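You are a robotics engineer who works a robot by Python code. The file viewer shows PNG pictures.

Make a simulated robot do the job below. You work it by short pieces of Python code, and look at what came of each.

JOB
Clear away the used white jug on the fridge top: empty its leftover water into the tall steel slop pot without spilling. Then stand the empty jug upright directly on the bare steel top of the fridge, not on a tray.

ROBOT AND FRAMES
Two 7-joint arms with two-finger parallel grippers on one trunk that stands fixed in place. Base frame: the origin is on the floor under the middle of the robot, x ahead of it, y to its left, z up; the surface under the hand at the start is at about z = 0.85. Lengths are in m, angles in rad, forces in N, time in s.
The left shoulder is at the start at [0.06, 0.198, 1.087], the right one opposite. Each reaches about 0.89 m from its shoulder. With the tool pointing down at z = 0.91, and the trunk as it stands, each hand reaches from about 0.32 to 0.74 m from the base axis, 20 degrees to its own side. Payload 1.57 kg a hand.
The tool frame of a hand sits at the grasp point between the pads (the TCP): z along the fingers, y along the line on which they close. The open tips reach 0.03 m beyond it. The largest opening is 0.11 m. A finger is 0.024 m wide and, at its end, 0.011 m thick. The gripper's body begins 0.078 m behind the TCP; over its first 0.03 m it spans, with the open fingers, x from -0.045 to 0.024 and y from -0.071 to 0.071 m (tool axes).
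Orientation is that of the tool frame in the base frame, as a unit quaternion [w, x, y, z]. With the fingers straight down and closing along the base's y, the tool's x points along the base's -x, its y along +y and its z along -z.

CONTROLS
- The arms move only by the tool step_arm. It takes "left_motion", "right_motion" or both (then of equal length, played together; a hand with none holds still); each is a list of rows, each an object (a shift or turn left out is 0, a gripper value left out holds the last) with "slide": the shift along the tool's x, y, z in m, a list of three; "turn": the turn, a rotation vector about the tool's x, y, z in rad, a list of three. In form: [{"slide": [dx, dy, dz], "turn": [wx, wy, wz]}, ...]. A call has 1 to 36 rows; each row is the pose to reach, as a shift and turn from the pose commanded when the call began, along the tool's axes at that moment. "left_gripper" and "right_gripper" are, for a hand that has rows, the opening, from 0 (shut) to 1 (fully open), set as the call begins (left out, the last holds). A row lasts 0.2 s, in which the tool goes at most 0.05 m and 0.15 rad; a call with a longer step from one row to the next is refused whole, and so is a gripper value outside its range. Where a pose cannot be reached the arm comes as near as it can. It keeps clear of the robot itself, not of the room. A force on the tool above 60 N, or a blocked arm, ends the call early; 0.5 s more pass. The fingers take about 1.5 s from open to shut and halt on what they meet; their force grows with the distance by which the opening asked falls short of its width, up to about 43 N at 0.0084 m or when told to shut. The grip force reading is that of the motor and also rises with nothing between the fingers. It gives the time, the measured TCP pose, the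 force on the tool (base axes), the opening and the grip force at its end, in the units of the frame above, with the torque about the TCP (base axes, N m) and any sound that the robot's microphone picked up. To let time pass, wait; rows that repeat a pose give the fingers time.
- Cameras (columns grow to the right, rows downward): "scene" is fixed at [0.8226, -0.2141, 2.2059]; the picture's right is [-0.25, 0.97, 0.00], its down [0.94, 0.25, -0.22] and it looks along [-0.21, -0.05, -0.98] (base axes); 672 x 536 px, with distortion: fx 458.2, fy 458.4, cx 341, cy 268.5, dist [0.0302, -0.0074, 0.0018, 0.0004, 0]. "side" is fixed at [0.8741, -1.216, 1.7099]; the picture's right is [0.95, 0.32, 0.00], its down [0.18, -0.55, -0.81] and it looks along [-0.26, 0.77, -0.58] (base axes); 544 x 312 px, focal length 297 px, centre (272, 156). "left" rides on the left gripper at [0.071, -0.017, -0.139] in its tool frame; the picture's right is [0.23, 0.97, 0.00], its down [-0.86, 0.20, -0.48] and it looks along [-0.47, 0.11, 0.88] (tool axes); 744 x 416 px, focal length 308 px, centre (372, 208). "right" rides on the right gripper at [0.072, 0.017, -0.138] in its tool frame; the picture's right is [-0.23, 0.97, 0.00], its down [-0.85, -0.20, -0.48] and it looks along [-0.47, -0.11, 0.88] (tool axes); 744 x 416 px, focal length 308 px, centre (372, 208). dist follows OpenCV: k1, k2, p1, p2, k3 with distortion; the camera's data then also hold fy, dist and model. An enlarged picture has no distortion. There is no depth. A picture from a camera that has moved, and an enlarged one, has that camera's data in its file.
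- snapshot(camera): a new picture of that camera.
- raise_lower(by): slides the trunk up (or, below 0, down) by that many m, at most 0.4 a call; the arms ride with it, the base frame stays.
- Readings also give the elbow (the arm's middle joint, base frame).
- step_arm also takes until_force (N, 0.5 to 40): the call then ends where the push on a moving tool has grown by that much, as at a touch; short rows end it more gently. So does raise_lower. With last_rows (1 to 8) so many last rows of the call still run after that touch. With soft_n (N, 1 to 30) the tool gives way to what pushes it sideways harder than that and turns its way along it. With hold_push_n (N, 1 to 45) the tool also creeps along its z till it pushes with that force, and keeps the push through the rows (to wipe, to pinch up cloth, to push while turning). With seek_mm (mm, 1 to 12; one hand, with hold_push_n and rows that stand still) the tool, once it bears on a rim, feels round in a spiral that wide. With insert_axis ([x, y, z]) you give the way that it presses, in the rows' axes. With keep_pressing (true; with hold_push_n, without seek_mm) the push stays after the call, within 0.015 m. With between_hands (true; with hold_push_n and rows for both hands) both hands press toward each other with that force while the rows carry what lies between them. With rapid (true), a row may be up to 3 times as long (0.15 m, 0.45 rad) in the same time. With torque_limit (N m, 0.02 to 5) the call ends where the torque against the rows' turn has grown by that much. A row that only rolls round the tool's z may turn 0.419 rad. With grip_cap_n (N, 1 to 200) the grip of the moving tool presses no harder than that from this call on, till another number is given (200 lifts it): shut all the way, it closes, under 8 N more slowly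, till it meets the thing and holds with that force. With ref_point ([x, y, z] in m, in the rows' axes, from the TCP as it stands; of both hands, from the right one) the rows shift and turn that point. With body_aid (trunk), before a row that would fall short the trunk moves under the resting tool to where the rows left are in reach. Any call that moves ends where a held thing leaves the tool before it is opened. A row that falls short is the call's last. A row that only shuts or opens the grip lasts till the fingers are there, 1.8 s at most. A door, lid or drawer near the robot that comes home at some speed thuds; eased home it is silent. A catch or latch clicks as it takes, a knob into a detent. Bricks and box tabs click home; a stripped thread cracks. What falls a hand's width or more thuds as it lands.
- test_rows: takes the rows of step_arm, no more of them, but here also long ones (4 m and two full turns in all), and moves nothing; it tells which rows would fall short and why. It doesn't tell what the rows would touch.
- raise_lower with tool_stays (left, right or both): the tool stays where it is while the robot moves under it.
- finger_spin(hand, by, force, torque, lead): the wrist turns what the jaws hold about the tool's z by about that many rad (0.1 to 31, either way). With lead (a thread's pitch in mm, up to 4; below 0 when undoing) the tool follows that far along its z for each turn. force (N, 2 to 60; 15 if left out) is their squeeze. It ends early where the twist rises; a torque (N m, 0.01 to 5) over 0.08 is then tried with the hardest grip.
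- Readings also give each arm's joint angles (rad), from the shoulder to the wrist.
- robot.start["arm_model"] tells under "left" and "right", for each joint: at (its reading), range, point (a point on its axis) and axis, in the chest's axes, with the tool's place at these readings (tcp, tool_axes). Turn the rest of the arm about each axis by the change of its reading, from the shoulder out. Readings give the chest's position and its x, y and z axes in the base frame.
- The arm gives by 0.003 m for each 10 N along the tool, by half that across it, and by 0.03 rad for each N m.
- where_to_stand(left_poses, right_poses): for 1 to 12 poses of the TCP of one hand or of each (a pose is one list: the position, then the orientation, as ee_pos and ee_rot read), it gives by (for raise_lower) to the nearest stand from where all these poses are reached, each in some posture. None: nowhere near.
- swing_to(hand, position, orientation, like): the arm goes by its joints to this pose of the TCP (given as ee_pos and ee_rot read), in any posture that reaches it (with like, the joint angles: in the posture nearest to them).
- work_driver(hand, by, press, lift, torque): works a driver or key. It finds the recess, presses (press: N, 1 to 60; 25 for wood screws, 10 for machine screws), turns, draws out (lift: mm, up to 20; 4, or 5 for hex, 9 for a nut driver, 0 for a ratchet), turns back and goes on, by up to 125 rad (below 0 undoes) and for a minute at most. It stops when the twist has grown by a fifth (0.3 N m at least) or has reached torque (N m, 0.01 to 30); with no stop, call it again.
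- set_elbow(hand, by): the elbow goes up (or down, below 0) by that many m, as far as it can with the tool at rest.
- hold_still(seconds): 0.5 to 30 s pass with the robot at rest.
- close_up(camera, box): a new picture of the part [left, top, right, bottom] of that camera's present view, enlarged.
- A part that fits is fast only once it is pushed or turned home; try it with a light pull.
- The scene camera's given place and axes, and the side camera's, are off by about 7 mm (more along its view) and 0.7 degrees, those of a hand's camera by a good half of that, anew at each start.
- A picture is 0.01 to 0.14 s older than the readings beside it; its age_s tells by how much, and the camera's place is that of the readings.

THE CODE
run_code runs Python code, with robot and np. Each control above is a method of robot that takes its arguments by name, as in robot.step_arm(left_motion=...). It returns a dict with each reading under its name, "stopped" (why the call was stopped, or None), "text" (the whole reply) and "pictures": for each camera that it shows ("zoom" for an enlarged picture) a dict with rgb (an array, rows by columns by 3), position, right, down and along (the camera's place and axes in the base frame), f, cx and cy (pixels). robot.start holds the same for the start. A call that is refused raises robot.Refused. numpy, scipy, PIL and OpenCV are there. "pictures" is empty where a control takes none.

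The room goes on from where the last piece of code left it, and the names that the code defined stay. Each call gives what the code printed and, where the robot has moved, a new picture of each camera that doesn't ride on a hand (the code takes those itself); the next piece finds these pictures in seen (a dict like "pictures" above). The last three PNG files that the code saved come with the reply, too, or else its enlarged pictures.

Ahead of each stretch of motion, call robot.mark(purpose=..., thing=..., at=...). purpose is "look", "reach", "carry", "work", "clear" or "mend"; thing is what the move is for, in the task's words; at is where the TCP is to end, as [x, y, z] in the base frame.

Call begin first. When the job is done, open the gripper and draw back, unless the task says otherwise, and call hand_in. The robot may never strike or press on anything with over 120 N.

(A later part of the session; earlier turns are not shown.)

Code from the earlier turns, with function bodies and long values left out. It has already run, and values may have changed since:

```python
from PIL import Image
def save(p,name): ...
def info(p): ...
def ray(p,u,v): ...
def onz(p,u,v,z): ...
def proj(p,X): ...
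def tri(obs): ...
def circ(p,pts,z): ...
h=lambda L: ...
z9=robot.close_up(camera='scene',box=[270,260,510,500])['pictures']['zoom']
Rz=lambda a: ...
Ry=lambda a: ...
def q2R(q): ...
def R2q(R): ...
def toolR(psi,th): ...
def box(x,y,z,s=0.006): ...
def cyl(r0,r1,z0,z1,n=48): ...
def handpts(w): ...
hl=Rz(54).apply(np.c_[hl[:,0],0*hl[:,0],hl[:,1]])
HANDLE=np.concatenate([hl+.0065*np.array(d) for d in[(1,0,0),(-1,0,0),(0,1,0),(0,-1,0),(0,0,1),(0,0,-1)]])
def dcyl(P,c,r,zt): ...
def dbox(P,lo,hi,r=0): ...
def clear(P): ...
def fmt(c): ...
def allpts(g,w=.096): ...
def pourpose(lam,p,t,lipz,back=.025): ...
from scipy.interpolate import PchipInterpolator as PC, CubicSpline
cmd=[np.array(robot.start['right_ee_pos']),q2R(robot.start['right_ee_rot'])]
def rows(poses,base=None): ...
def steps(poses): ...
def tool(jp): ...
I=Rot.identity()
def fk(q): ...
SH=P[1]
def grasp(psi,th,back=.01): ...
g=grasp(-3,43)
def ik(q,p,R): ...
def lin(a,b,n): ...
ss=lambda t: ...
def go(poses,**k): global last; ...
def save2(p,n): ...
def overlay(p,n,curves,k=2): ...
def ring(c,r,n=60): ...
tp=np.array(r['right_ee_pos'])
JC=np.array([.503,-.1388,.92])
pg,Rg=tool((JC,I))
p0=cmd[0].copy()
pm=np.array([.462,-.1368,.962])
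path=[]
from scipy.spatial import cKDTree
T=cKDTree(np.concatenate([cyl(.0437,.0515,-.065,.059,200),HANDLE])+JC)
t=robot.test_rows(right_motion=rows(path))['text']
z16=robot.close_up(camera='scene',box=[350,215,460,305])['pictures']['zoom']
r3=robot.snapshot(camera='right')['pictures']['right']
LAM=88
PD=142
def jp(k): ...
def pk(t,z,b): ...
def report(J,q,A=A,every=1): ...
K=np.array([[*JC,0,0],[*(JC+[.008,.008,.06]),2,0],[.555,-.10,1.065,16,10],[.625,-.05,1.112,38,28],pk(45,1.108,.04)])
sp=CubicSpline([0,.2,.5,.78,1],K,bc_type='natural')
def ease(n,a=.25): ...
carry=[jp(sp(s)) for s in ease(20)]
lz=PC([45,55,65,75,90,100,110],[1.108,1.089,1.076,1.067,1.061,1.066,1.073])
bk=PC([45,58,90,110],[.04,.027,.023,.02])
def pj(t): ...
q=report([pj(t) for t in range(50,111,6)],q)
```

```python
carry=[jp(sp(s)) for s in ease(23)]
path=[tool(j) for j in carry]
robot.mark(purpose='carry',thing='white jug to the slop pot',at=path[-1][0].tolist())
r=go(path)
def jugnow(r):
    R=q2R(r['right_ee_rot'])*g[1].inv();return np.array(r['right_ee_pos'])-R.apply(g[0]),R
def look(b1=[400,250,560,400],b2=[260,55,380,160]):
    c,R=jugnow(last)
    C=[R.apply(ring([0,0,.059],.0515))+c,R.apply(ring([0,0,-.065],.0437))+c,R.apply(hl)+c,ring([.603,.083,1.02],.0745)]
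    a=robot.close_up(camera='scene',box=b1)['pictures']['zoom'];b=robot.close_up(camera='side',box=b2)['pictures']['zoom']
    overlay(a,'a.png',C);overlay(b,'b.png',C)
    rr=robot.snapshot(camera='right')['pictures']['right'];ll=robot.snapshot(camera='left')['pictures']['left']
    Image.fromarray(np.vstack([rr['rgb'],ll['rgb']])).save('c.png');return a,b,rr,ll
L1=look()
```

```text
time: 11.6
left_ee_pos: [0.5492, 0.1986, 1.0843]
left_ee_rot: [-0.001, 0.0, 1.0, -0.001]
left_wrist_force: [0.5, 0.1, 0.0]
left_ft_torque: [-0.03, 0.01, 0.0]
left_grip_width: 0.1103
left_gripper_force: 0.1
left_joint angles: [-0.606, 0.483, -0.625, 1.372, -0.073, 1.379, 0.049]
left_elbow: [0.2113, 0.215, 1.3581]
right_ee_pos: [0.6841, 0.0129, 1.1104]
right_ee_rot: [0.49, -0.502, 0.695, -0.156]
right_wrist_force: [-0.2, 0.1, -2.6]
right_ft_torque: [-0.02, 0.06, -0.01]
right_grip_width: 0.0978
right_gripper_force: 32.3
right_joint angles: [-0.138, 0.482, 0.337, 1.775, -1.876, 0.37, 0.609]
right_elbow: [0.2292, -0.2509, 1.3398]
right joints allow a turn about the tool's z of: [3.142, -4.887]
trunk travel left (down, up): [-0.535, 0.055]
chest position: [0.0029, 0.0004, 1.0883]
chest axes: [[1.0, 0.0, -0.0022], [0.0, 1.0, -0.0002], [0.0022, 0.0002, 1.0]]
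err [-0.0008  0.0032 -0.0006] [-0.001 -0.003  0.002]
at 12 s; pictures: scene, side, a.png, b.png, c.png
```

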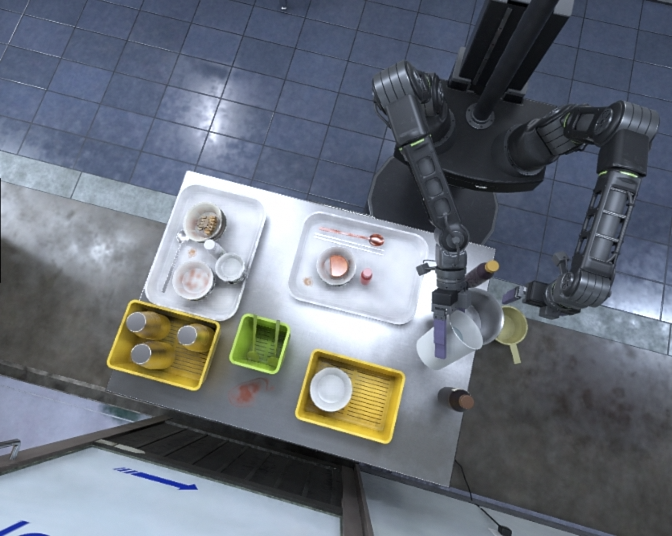

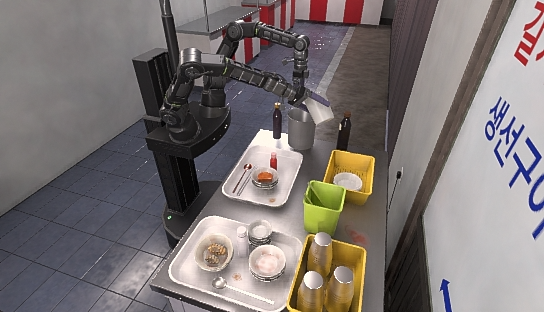

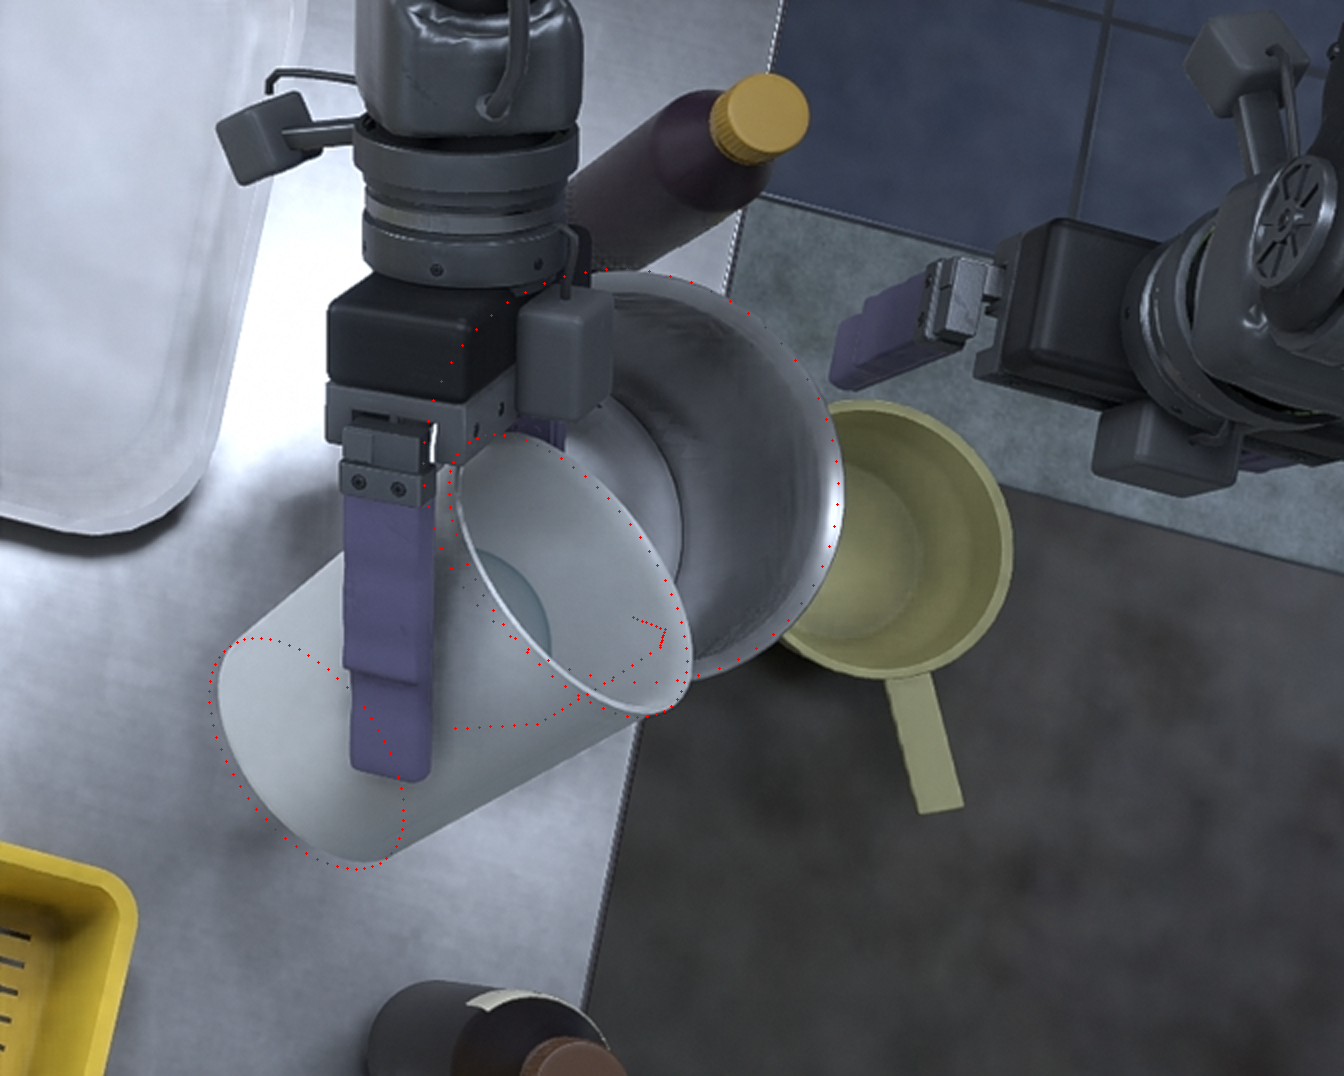

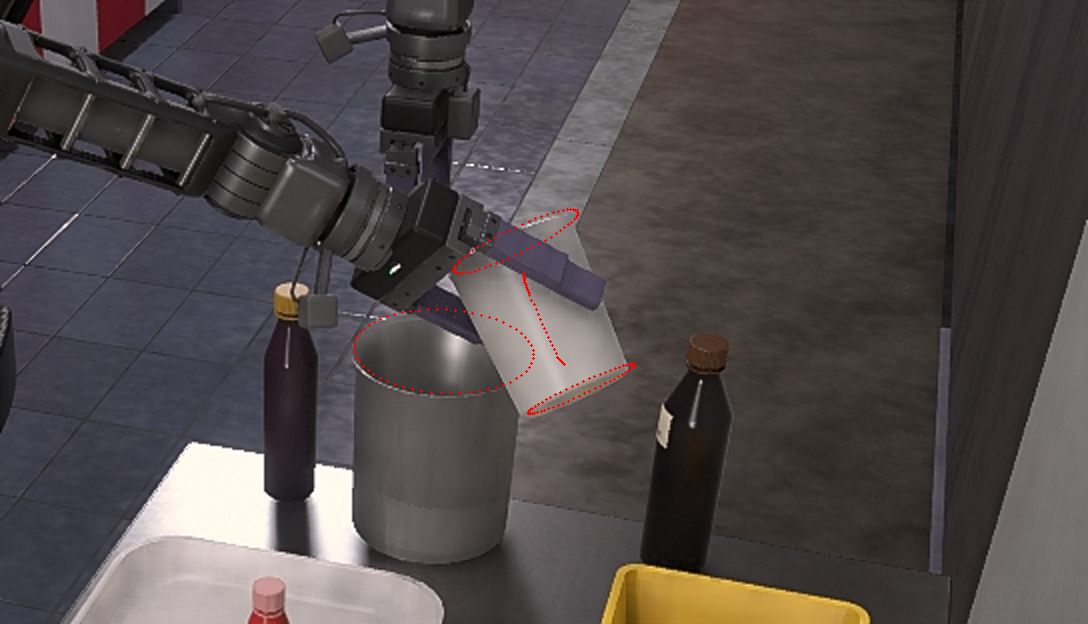

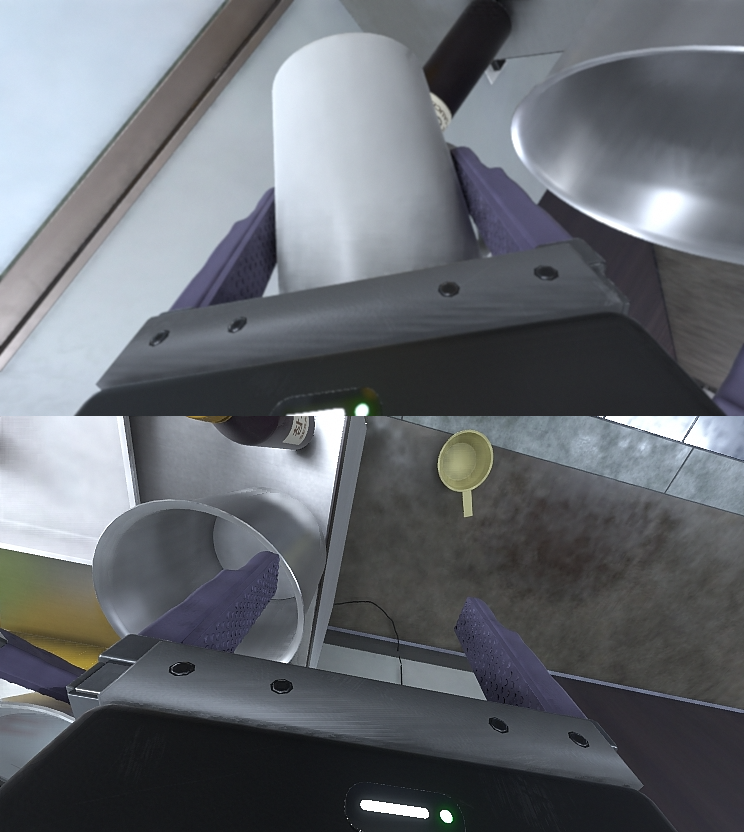

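```python
tt=PC([0,1,3,6,10,26,34,36],[45,46,51,58,63,78,89,90])(np.arange(1,37))
path=[tool(pj(t)) for t in tt]
print(steps(path))
robot.mark(purpose='work',thing='pour the water from the white jug into the slop pot',at=tool(pj(108))[0].tolist())
r=go(path)
L2=look()
```

```text
(np.float64(0.004320145332659592), 0.0482396721408987)
time: 19.0
left_ee_pos: [0.5492, 0.1988, 1.0842]
left_ee_rot: [-0.001, 0.0, 1.0, -0.001]
left_wrist_force: [0.0, -1.0, -0.5]
left_ft_torque: [0.0, -0.01, 0.03]
left_grip_width: 0.1103
left_gripper_force: 0.0
left_joint angles: [-0.606, 0.485, -0.625, 1.372, -0.073, 1.379, 0.049]
left_elbow: [0.2096, 0.2154, 1.3566]
right_ee_pos: [0.6541, 0.0348, 1.1119]
right_ee_rot: [0.545, -0.531, 0.458, -0.46]
right_wrist_force: [-0.6, -0.2, -1.0]
right_ft_torque: [0.01, 0.03, -0.03]
right_grip_width: 0.098
right_gripper_force: 31.7
right_joint angles: [-0.218, 0.641, 0.319, 2.028, -2.782, 1.122, 0.89]
right_elbow: [0.2666, -0.2233, 1.3196]
right joints allow a turn about the tool's z of: [2.443, -5.236]
trunk travel left (down, up): [-0.535, 0.055]
chest position: [0.0028, 0.0006, 1.0883]
chest axes: [[1.0, 0.0, -0.0021], [0.0, 1.0, -0.0004], [0.0021, 0.0004, 1.0]]
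err [ 0.0003  0.0008 -0.0005] [-0.001 -0.004  0.001]
at 22 s; pictures: scene, side, a.png, b.png, c.png
```

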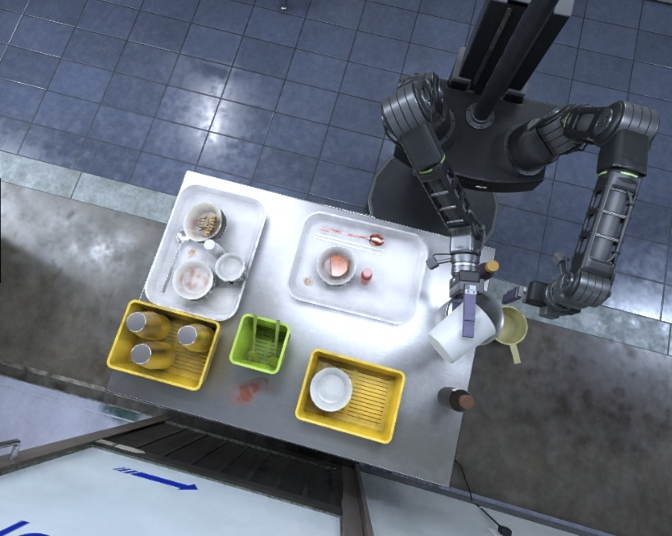

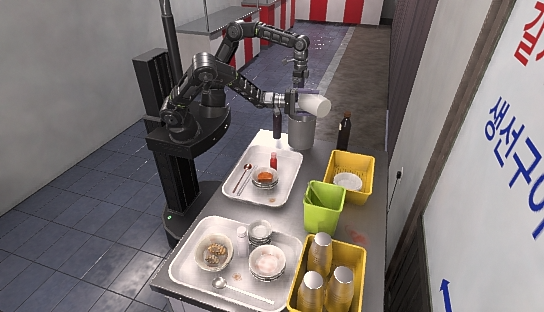

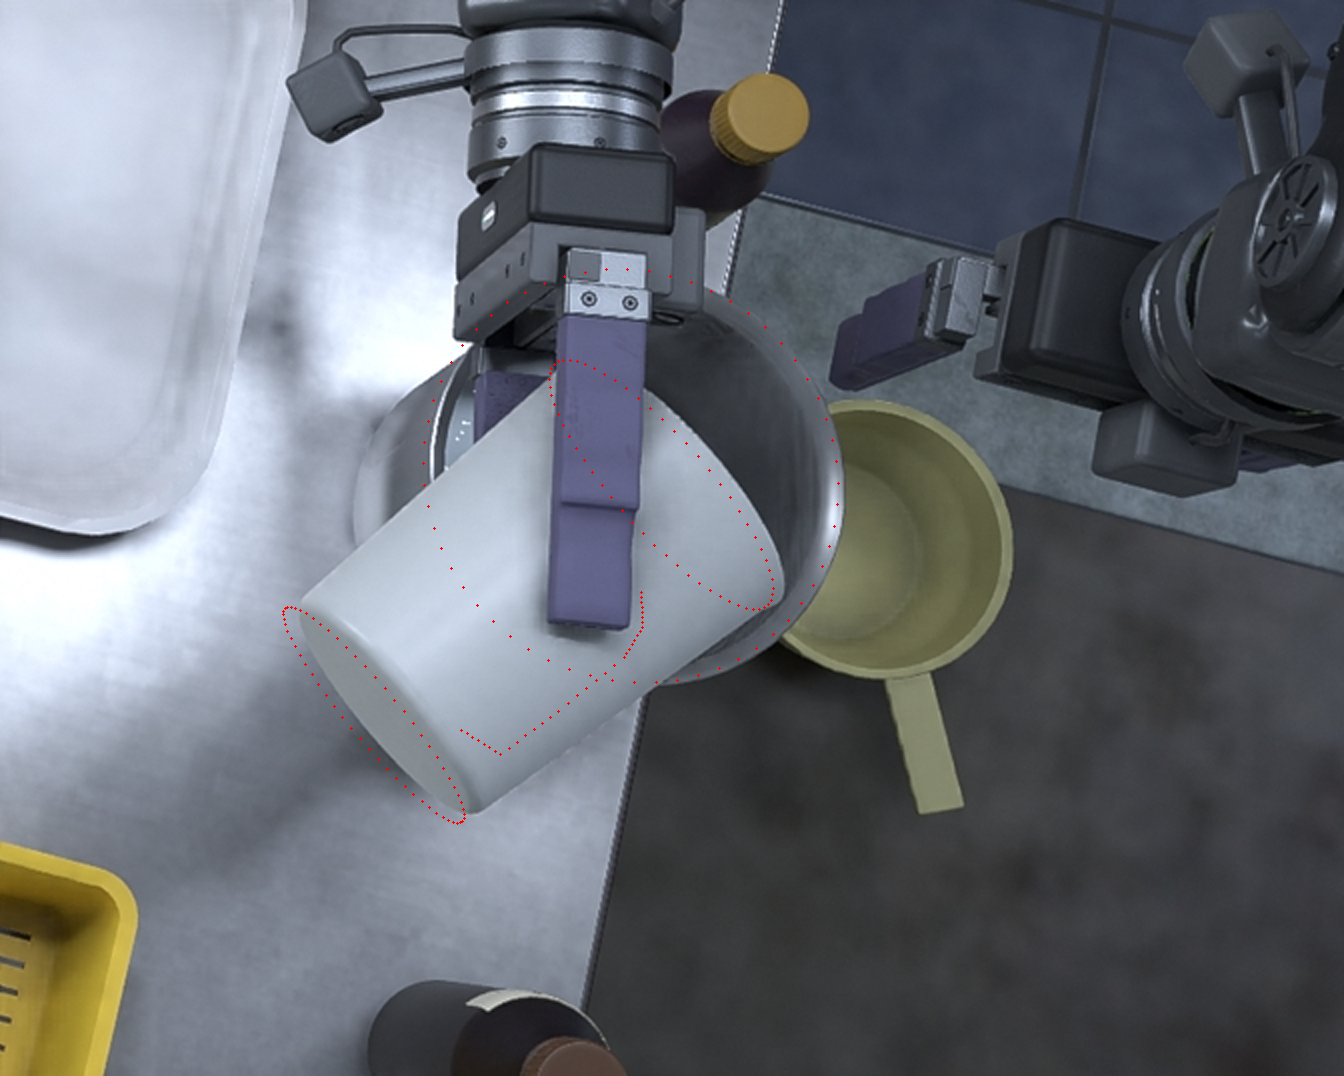

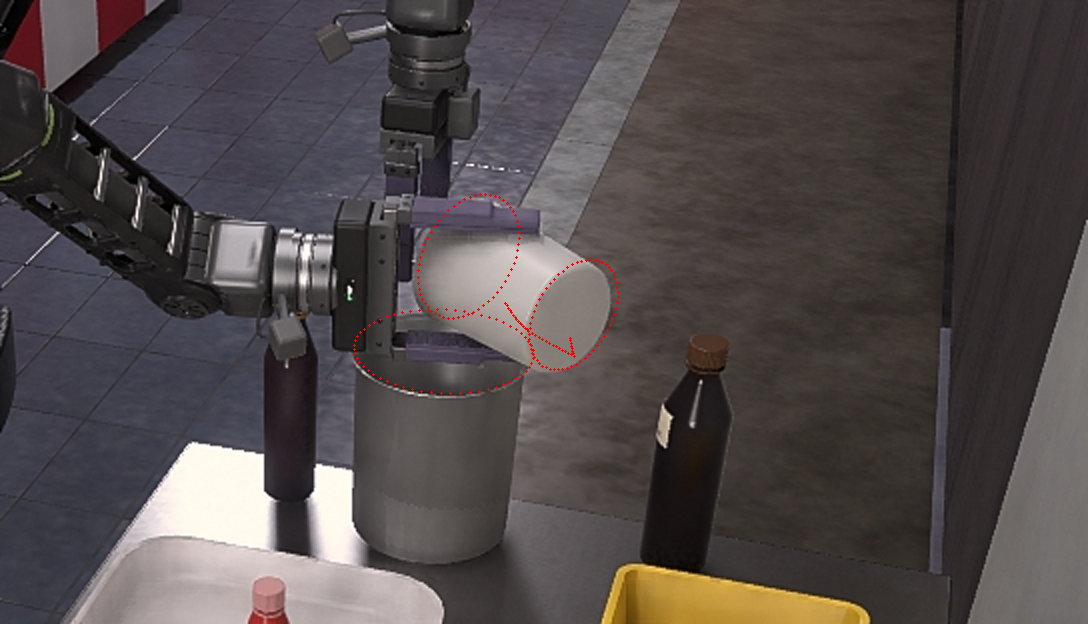

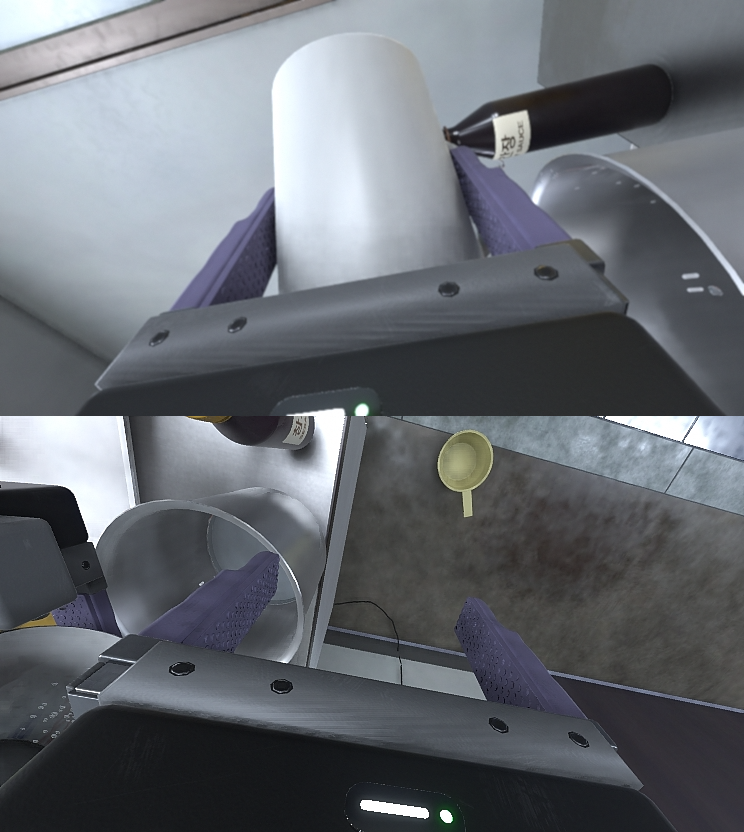

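```python
tt=[90+17*ss(t) for t in np.linspace(0,1,8)[1:]]
path=[tool(pj(t)) for t in tt]
t=robot.test_rows(right_motion=rows(path))['text'];print(t)
if 'every row' in t:
    r=go(path)
    r=robot.hold_still(seconds=2.0);print(r['right_mean force']);last=r
    L3=look()
```

```text
every row is in reach
time: 24.1
left_ee_pos: [0.5492, 0.199, 1.0841]
left_ee_rot: [-0.001, 0.0, 1.0, -0.001]
left_wrist_force: [0.3, -0.1, -0.2]
left_ft_torque: [0.01, -0.01, 0.0]
left_grip_width: 0.1103
left_gripper_force: 0.0
left_joint angles: [-0.606, 0.485, -0.625, 1.37, -0.073, 1.381, 0.049]
left_elbow: [0.2096, 0.2154, 1.3566]
right_ee_pos: [0.6389, 0.048, 1.1342]
right_ee_rot: [-0.544, 0.522, -0.348, 0.557]
right_wrist_force: [0.3, -0.5, -0.8]
right_ft_torque: [0.0, 0.06, 0.0]
right_grip_width: 0.0977
right_gripper_force: 31.0
right_joint angles: [-0.576, 0.675, -0.079, 2.046, -2.861, 1.29, 0.946]
right_elbow: [0.2459, -0.166, 1.3339]
right joints allow a turn about the tool's z of: [2.094, -4.712]
trunk travel left (down, up): [-0.535, 0.055]
chest position: [0.0027, 0.0008, 1.0879]
chest axes: [[1.0, 0.0, -0.002], [0.0, 1.0, -0.0006], [0.002, 0.0006, 1.0]]
err [0.0005 0.0019 0.0006] [-0.    -0.001  0.003]
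[0.08, 0.09, -1.21]
at 26 s; pictures: scene, side, a.png, b.png, c.png
```

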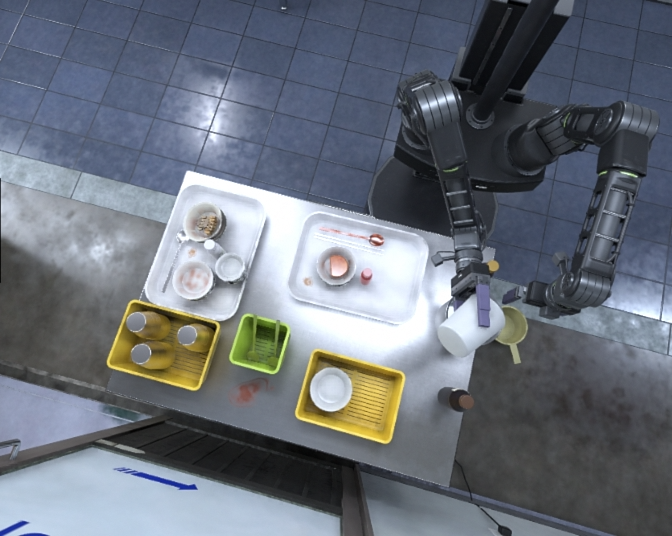

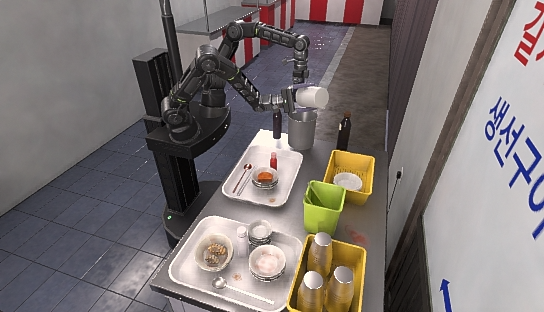

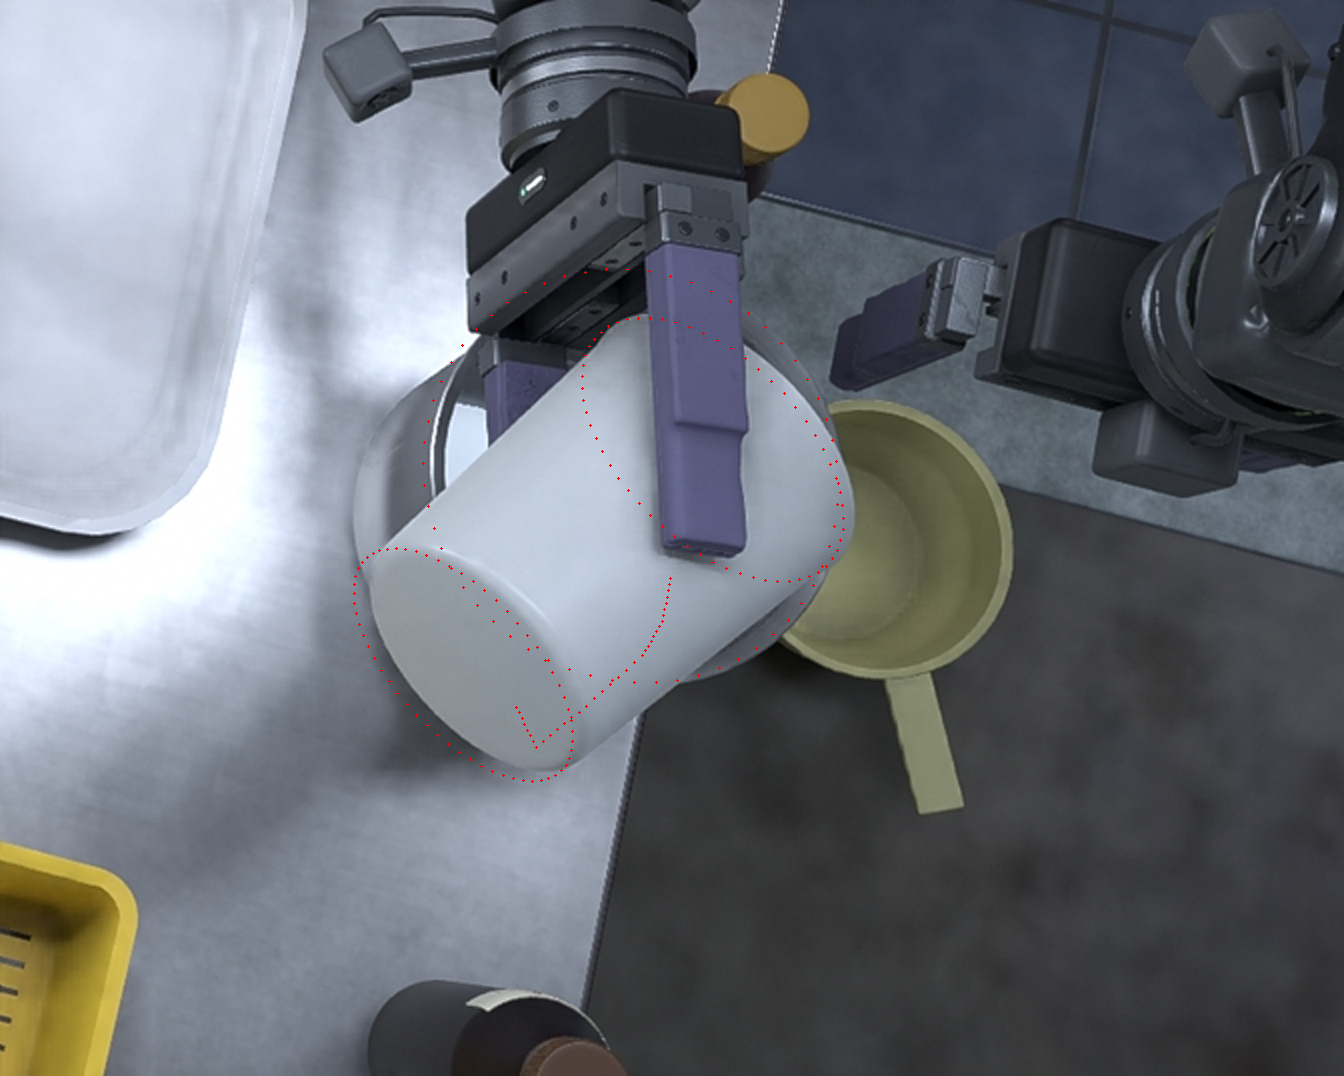

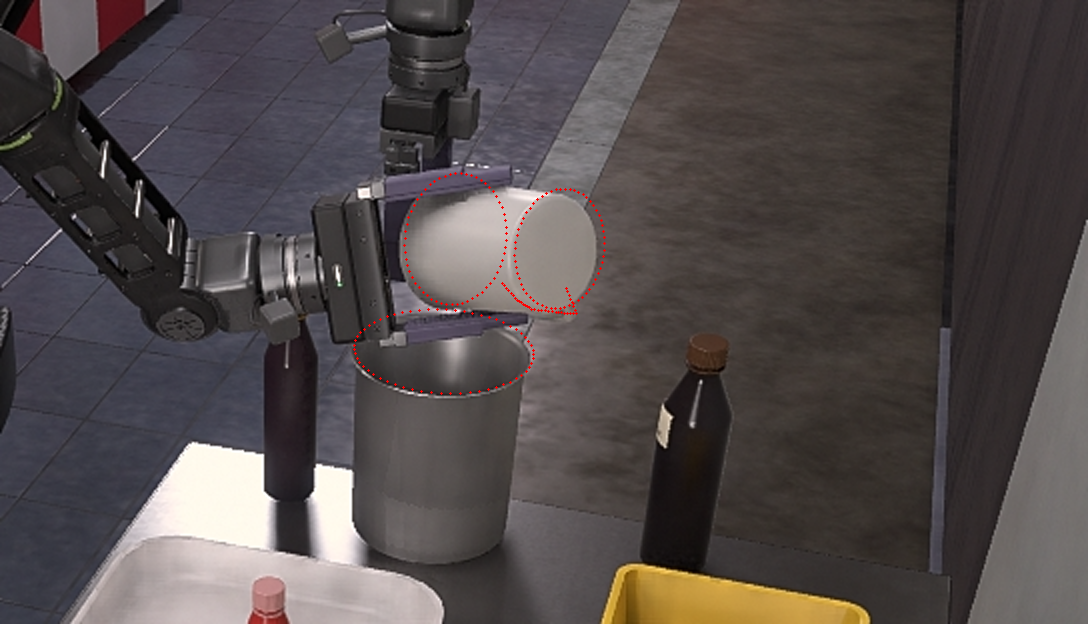

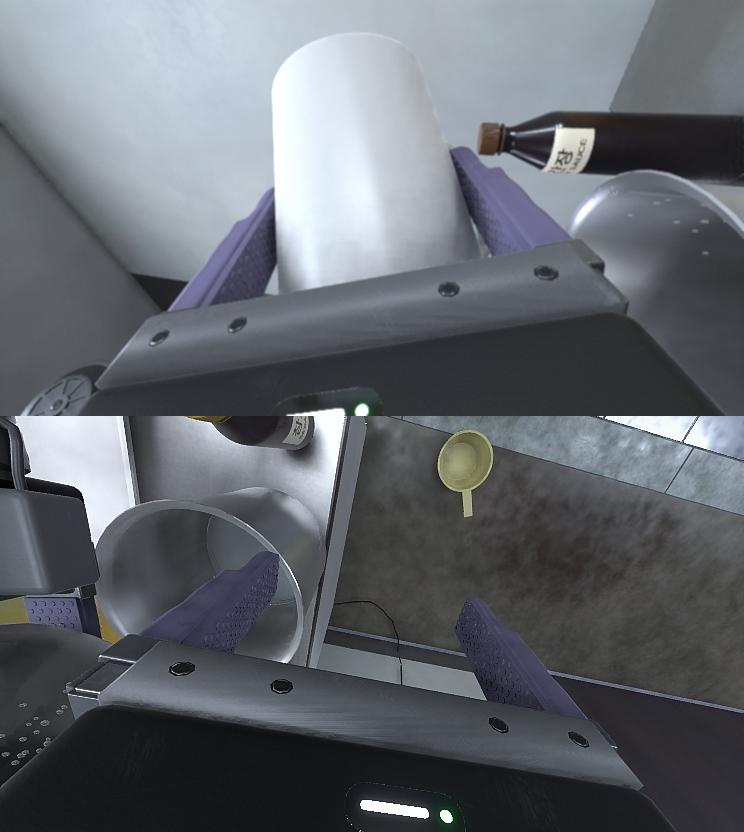

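```python
for u,v in((180,201),(270,224),(358,248),(370,262),(355,335)): print('basket',onz(z9,u,v,.924).round(3))
for u,v in((230,113),(345,144),(370,143),(388,124),(400,75)): print('tray',onz(z9,u,v,.87).round(3))
Ao=allpts(g,.11);best=[]
for x in np.arange(.705,.74,.004):
  for y in np.arange(-.07,-.0,.007):
    for yaw in(22,30,38,46):
        cl=clear(Rz(yaw).apply(Ao)+[x,y,.915]);best.append((round(float(min(cl.values())),4),round(float(x),3),round(float(y),3),yaw,fmt(cl)))
for yaw in(22,30,38,46): print(max(b for b in best if b[3]==yaw))
```

```text
basket [ 0.782 -0.283  0.924]
basket [ 0.781 -0.17   0.924]
basket [ 0.782 -0.06   0.924]
basket [ 0.794 -0.042  0.924]
basket [ 0.881 -0.041  0.924]
tray [ 0.656 -0.252  0.87 ]
tray [ 0.657 -0.099  0.87 ]
tray [ 0.647 -0.069  0.87 ]
tray [ 0.618 -0.052  0.87 ]
tray [ 0.551 -0.051  0.87 ]
(0.0173, 0.717, -0.056, 22, 'pot 20 tray 19 bask 17')
(0.0186, 0.713, -0.049, 30, 'pot 20 chil 59 tray 18 bask 19')
(0.0172, 0.709, -0.042, 38, 'pot 17 chil 43 tray 18 bask 17')
(0.0147, 0.705, -0.042, 46, 'pot 16 chil 27 tray 14 bask 16')
at 26 s; pictures: none, as the robot has not moved
```

```python
PLC=np.array([.714,-.047]);YW=32
k0=pk(107,float(lz(107)),float(bk(107)))
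K=np.array([k0,pk(88,1.067,.024),pk(65,1.082,.03),[.703,-.012,1.098,48,40],[.713,-.043,1.06,38,14],[*PLC,1.0,YW+.5,1.5],[*PLC,.93,YW,0]])
sp2=PC([0,.13,.29,.48,.70,.85,1],K)
back=[jp(sp2(s)) for s in ease(26,.22)]
q=report(back,last['right_joint angles'])
path=[tool(j) for j in back];print(steps(path))
print(robot.test_rows(right_motion=rows(path+[tool(jp([*PLC,.91,YW,0]))]))['text'])
```

```text
0 [0.652 0.045 1.137] tilt 106 [-0.57  0.68 -0.08  2.04 -2.86  1.29  0.95] pot 13 b1 34 left 38
1 [0.653 0.044 1.135] tilt 105 [-0.57  0.68 -0.07  2.04 -2.85  1.27  0.96] pot 13 b1 35 left 39
2 [0.656 0.041 1.131] tilt 102 [-0.56  0.66 -0.06  2.04 -2.83  1.23  0.98] pot 14 b1 38 left 41
3 [0.661 0.038 1.126] tilt 97 [-0.54  0.64 -0.04  2.03 -2.8   1.16  1.01] pot 16 b1 43 left 45
4 [0.667 0.033 1.119] tilt 91 [-0.52  0.61 -0.02  2.02 -2.75  1.07  1.05] pot 21 b1 52 left 51
5 [0.673 0.029 1.114] tilt 84 [-0.49  0.58 -0.    2.   -2.69  0.95  1.08] pot 23 b1 59 left 54
6 [0.678 0.025 1.109] tilt 77 [-0.47  0.55  0.02  1.98 -2.62  0.83  1.1 ] pot 21 left 57
7 [0.683 0.022 1.106] tilt 70 [-0.45  0.52  0.03  1.95 -2.55  0.7   1.1 ] pot 20
8 [0.687 0.017 1.103] tilt 63 [-0.44  0.5   0.02  1.91 -2.46  0.57  1.09] pot 21
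9 [0.692 0.01  1.102] tilt 56 [-0.44  0.48  0.    1.86 -2.31  0.46  1.04] pot 23
10 [6.970e-01 1.000e-03 1.101e+00] tilt 50 [-0.46  0.48 -0.05  1.81 -2.1   0.36  0.93] pot 28
11 [ 0.701 -0.007  1.099] tilt 43 [-0.51  0.48 -0.13  1.76 -1.79  0.27  0.73] pot 32
12 [ 0.704 -0.015  1.097] tilt 37 [-0.49  0.48 -0.14  1.71 -1.39  0.24  0.42] pot 35
13 [ 0.707 -0.024  1.091] tilt 31 [-0.38  0.48 -0.03  1.67 -1.11  0.27  0.19] pot 37
14 [ 0.71  -0.032  1.083] tilt 25 [-0.26  0.5   0.07  1.63 -0.94  0.31  0.08] pot 39
15 [ 0.712 -0.039  1.072] tilt 19 [-0.18  0.52  0.15  1.6  -0.83  0.33  0.02] pot 41
16 [ 0.713 -0.043  1.061] tilt 14 [-0.11  0.54  0.2   1.58 -0.74  0.34  0.  ] pot 39
17 [ 0.713 -0.045  1.045] tilt 9 [-0.06  0.56  0.23  1.58 -0.68  0.34  0.  ] pot 35 bask 57
18 [ 0.714 -0.046  1.024] tilt 4 [-0.02  0.59  0.25  1.58 -0.63  0.31  0.02] pot 28 bask 38
19 [ 0.714 -0.047  1.002] tilt 1 [ 0.    0.62  0.25  1.59 -0.61  0.27  0.03] pot 27 bask 25
20 [ 0.714 -0.047  0.98 ] tilt 0 [ 0.    0.65  0.23  1.6  -0.62  0.22  0.04] pot 27 tray 48 bask 24
21 [ 0.714 -0.047  0.96 ] tilt 0 [ 0.    0.68  0.21  1.61 -0.63  0.18  0.06] pot 24 tray 31 bask 23
22 [ 0.714 -0.047  0.945] tilt 0 [-0.    0.71  0.18  1.62 -0.64  0.14  0.06] pot 21 tray 23 bask 22
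23 [ 0.714 -0.047  0.935] tilt 0 [-0.01  0.72  0.17  1.62 -0.64  0.12  0.07] pot 20 chil 58 tray 21 bask 20
24 [ 0.714 -0.047  0.931] tilt 0 [-0.01  0.73  0.16  1.62 -0.64  0.11  0.07] pot 20 chil 57 tray 21 bask 19
25 [ 0.714 -0.047  0.93 ] tilt 0 [-0.01  0.73  0.16  1.62 -0.64  0.11  0.07] pot 20 chil 57 tray 21 bask 19
(np.float64(0.022132150163348557), 0.12542612438526665)
every row is in reach
at 26 s; pictures: scene, side
```

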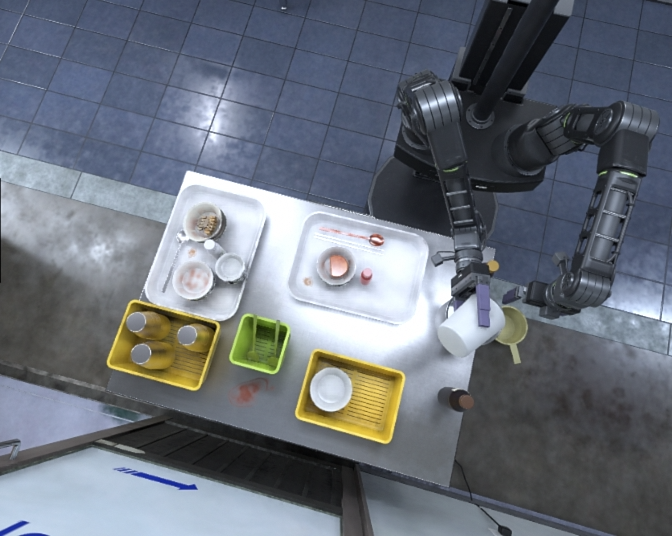

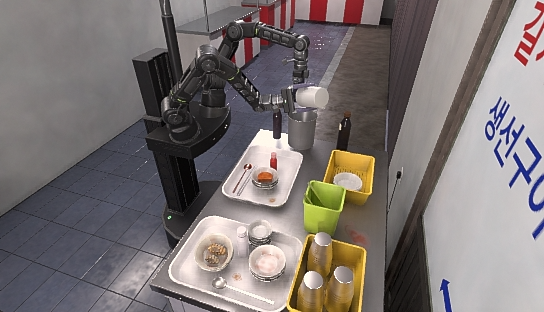

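```python
robot.mark(purpose='carry',thing='empty white jug to the bare steel top',at=tool(jp([*PLC,.916,YW,0]))[0].tolist())
r=go(path)
L4=look([360,260,510,400],[265,100,375,190])
```

```text
time: 31.9
left_ee_pos: [0.5492, 0.1984, 1.0843]
left_ee_rot: [-0.001, 0.0, 1.0, -0.001]
left_wrist_force: [-0.1, -0.2, -0.8]
left_ft_torque: [0.0, -0.01, -0.02]
left_grip_width: 0.1103
left_gripper_force: 0.0
left_joint angles: [-0.606, 0.483, -0.625, 1.372, -0.075, 1.379, 0.051]
left_elbow: [0.2096, 0.2154, 1.3566]
right_ee_pos: [0.7055, -0.0484, 0.942]
right_ee_rot: [0.387, -0.233, 0.887, 0.099]
right_wrist_force: [0.4, 0.9, -1.7]
right_ft_torque: [-0.01, 0.0, 0.02]
right_grip_width: 0.0978
right_gripper_force: 31.7
right_joint angles: [-0.014, 0.721, 0.161, 1.637, -0.686, 0.103, 0.11]
right_elbow: [0.2885, -0.2629, 1.284]
right joints allow a turn about the tool's z of: [4.538, -3.665]
trunk travel left (down, up): [-0.535, 0.055]
chest position: [0.003, 0.0003, 1.088]
chest axes: [[1.0, 0.0, -0.0023], [0.0, 1.0, 0.0], [0.0023, 0.0, 1.0]]
err [-0.0021  0.0021  0.0002] [-0.003 -0.003  0.006]
at 33 s; pictures: scene, side, a.png, b.png, c.png
```

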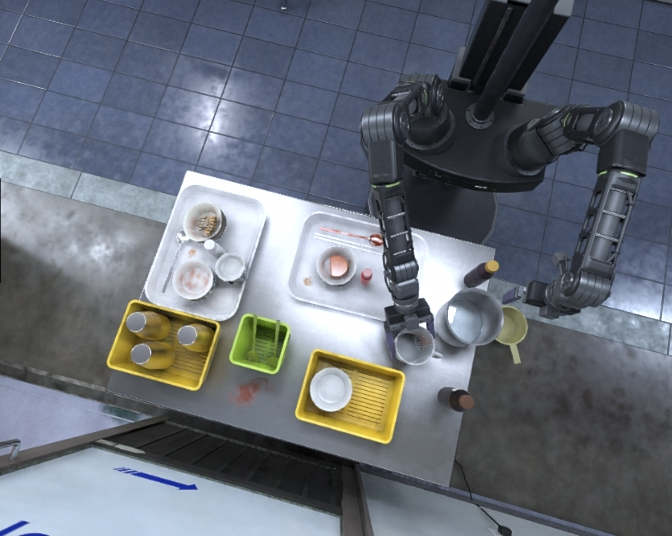

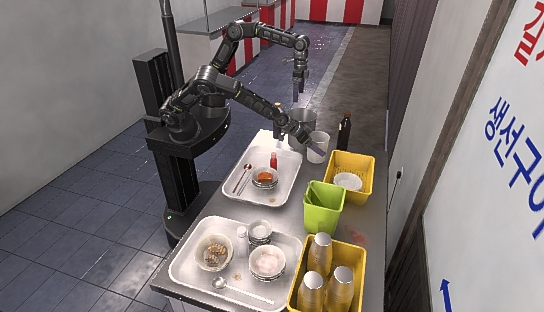

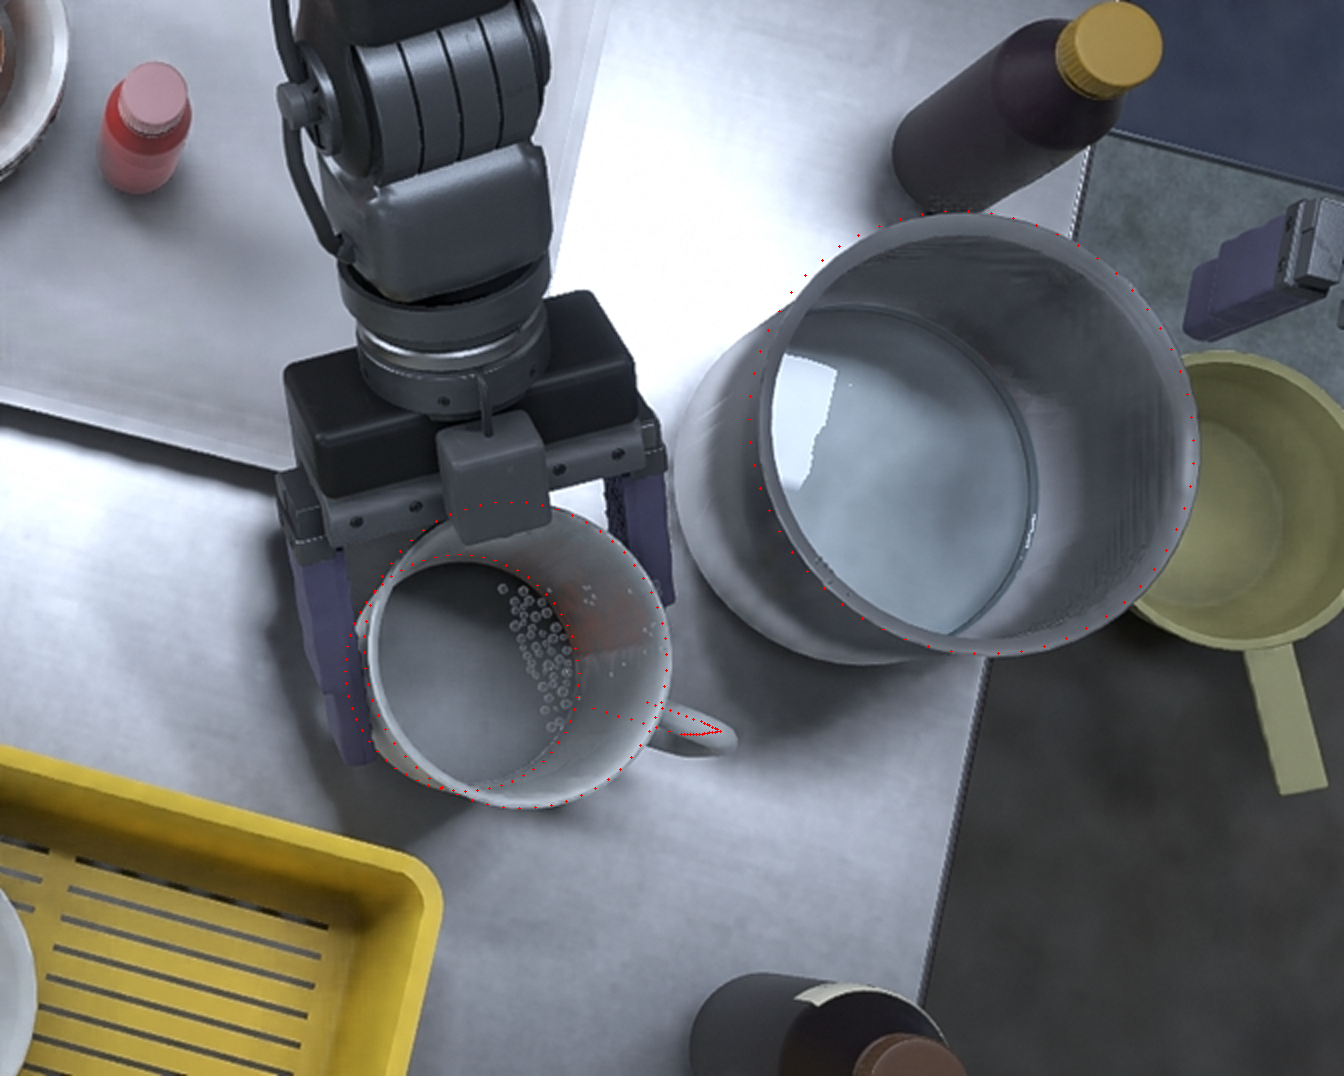

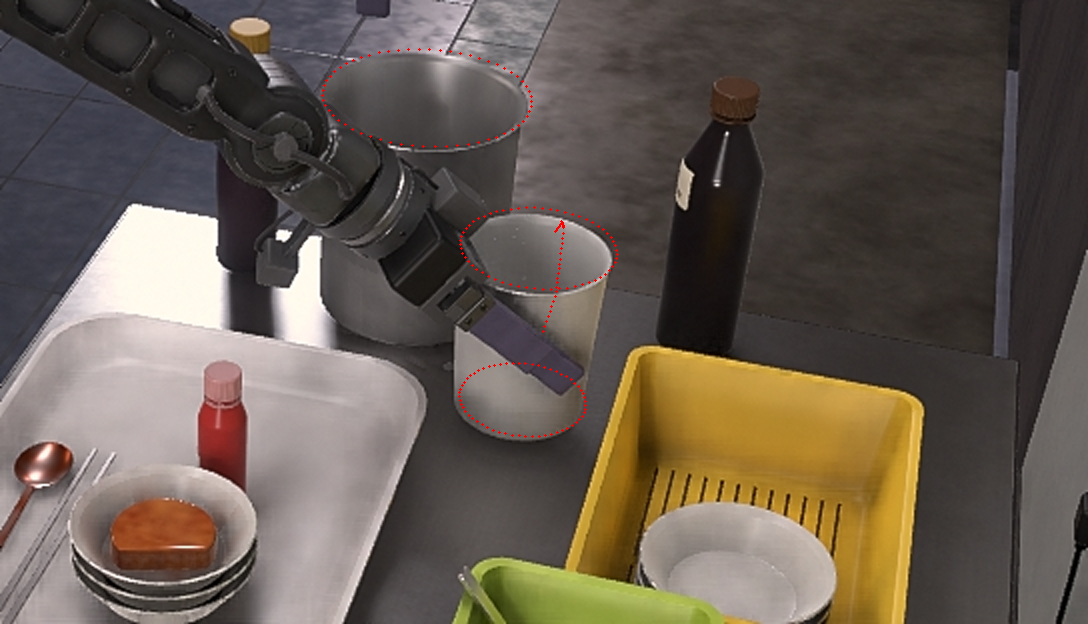

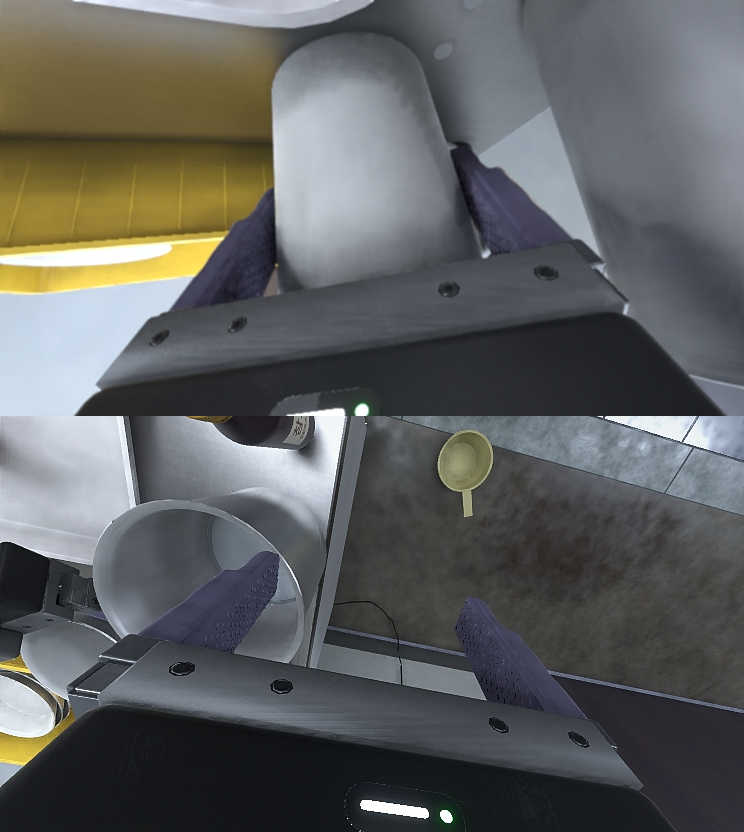

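```python
path=[tool(jp([PLC[0]+.002*min(1,(i+1)/3),PLC[1]-.001*min(1,(i+1)/3),z,YW,0])) for i,z in enumerate([.927,.923,.92,.918,.916,.9145,.913,.9115,.91,.9085,.907])]
r=go(path,until_force=3.0)
print(jugnow(r)[0],jugnow(r)[1].apply([0,0,1]))
L5=look([360,260,510,400],[265,100,375,190])
```

```text
time: 34.5
left_ee_pos: [0.5492, 0.1985, 1.0843]
left_ee_rot: [-0.001, 0.0, 1.0, -0.001]
left_wrist_force: [0.4, 0.7, 0.7]
left_ft_torque: [-0.01, 0.0, 0.02]
left_grip_width: 0.1103
left_gripper_force: 0.0
left_joint angles: [-0.606, 0.483, -0.625, 1.372, -0.073, 1.379, 0.049]
left_elbow: [0.2096, 0.2154, 1.3566]
right_ee_pos: [0.7092, -0.0514, 0.9283]
right_ee_rot: [0.388, -0.232, 0.886, 0.1]
right_wrist_force: [0.2, 0.3, 0.8]
right_ft_torque: [0.03, 0.05, -0.01]
right_grip_width: 0.0978
right_gripper_force: 31.6
right_joint angles: [-0.014, 0.749, 0.145, 1.63, -0.688, 0.077, 0.108]
right_elbow: [0.2973, -0.264, 1.2784]
right joints allow a turn about the tool's z of: [4.712, -3.665]
trunk travel left (down, up): [-0.535, 0.055]
chest position: [0.0029, 0.0003, 1.0879]
chest axes: [[1.0, 0.0, -0.0022], [0.0, 1.0, -0.0001], [0.0022, 0.0001, 1.0]]
stopped in row 7 (right hand): the force on the tool changed by as much as was asked; the commanded pose now lies on the row's line, as far along as the tool got
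err [-0.0004  0.0001  0.0095] [-0.    -0.005  0.005]
[ 0.71564194 -0.0478268   0.91651299] [-5.29909672e-03  2.77923502e-04  9.99985921e-01]
at 35 s; pictures: scene, side, a.png, b.png, c.png
```

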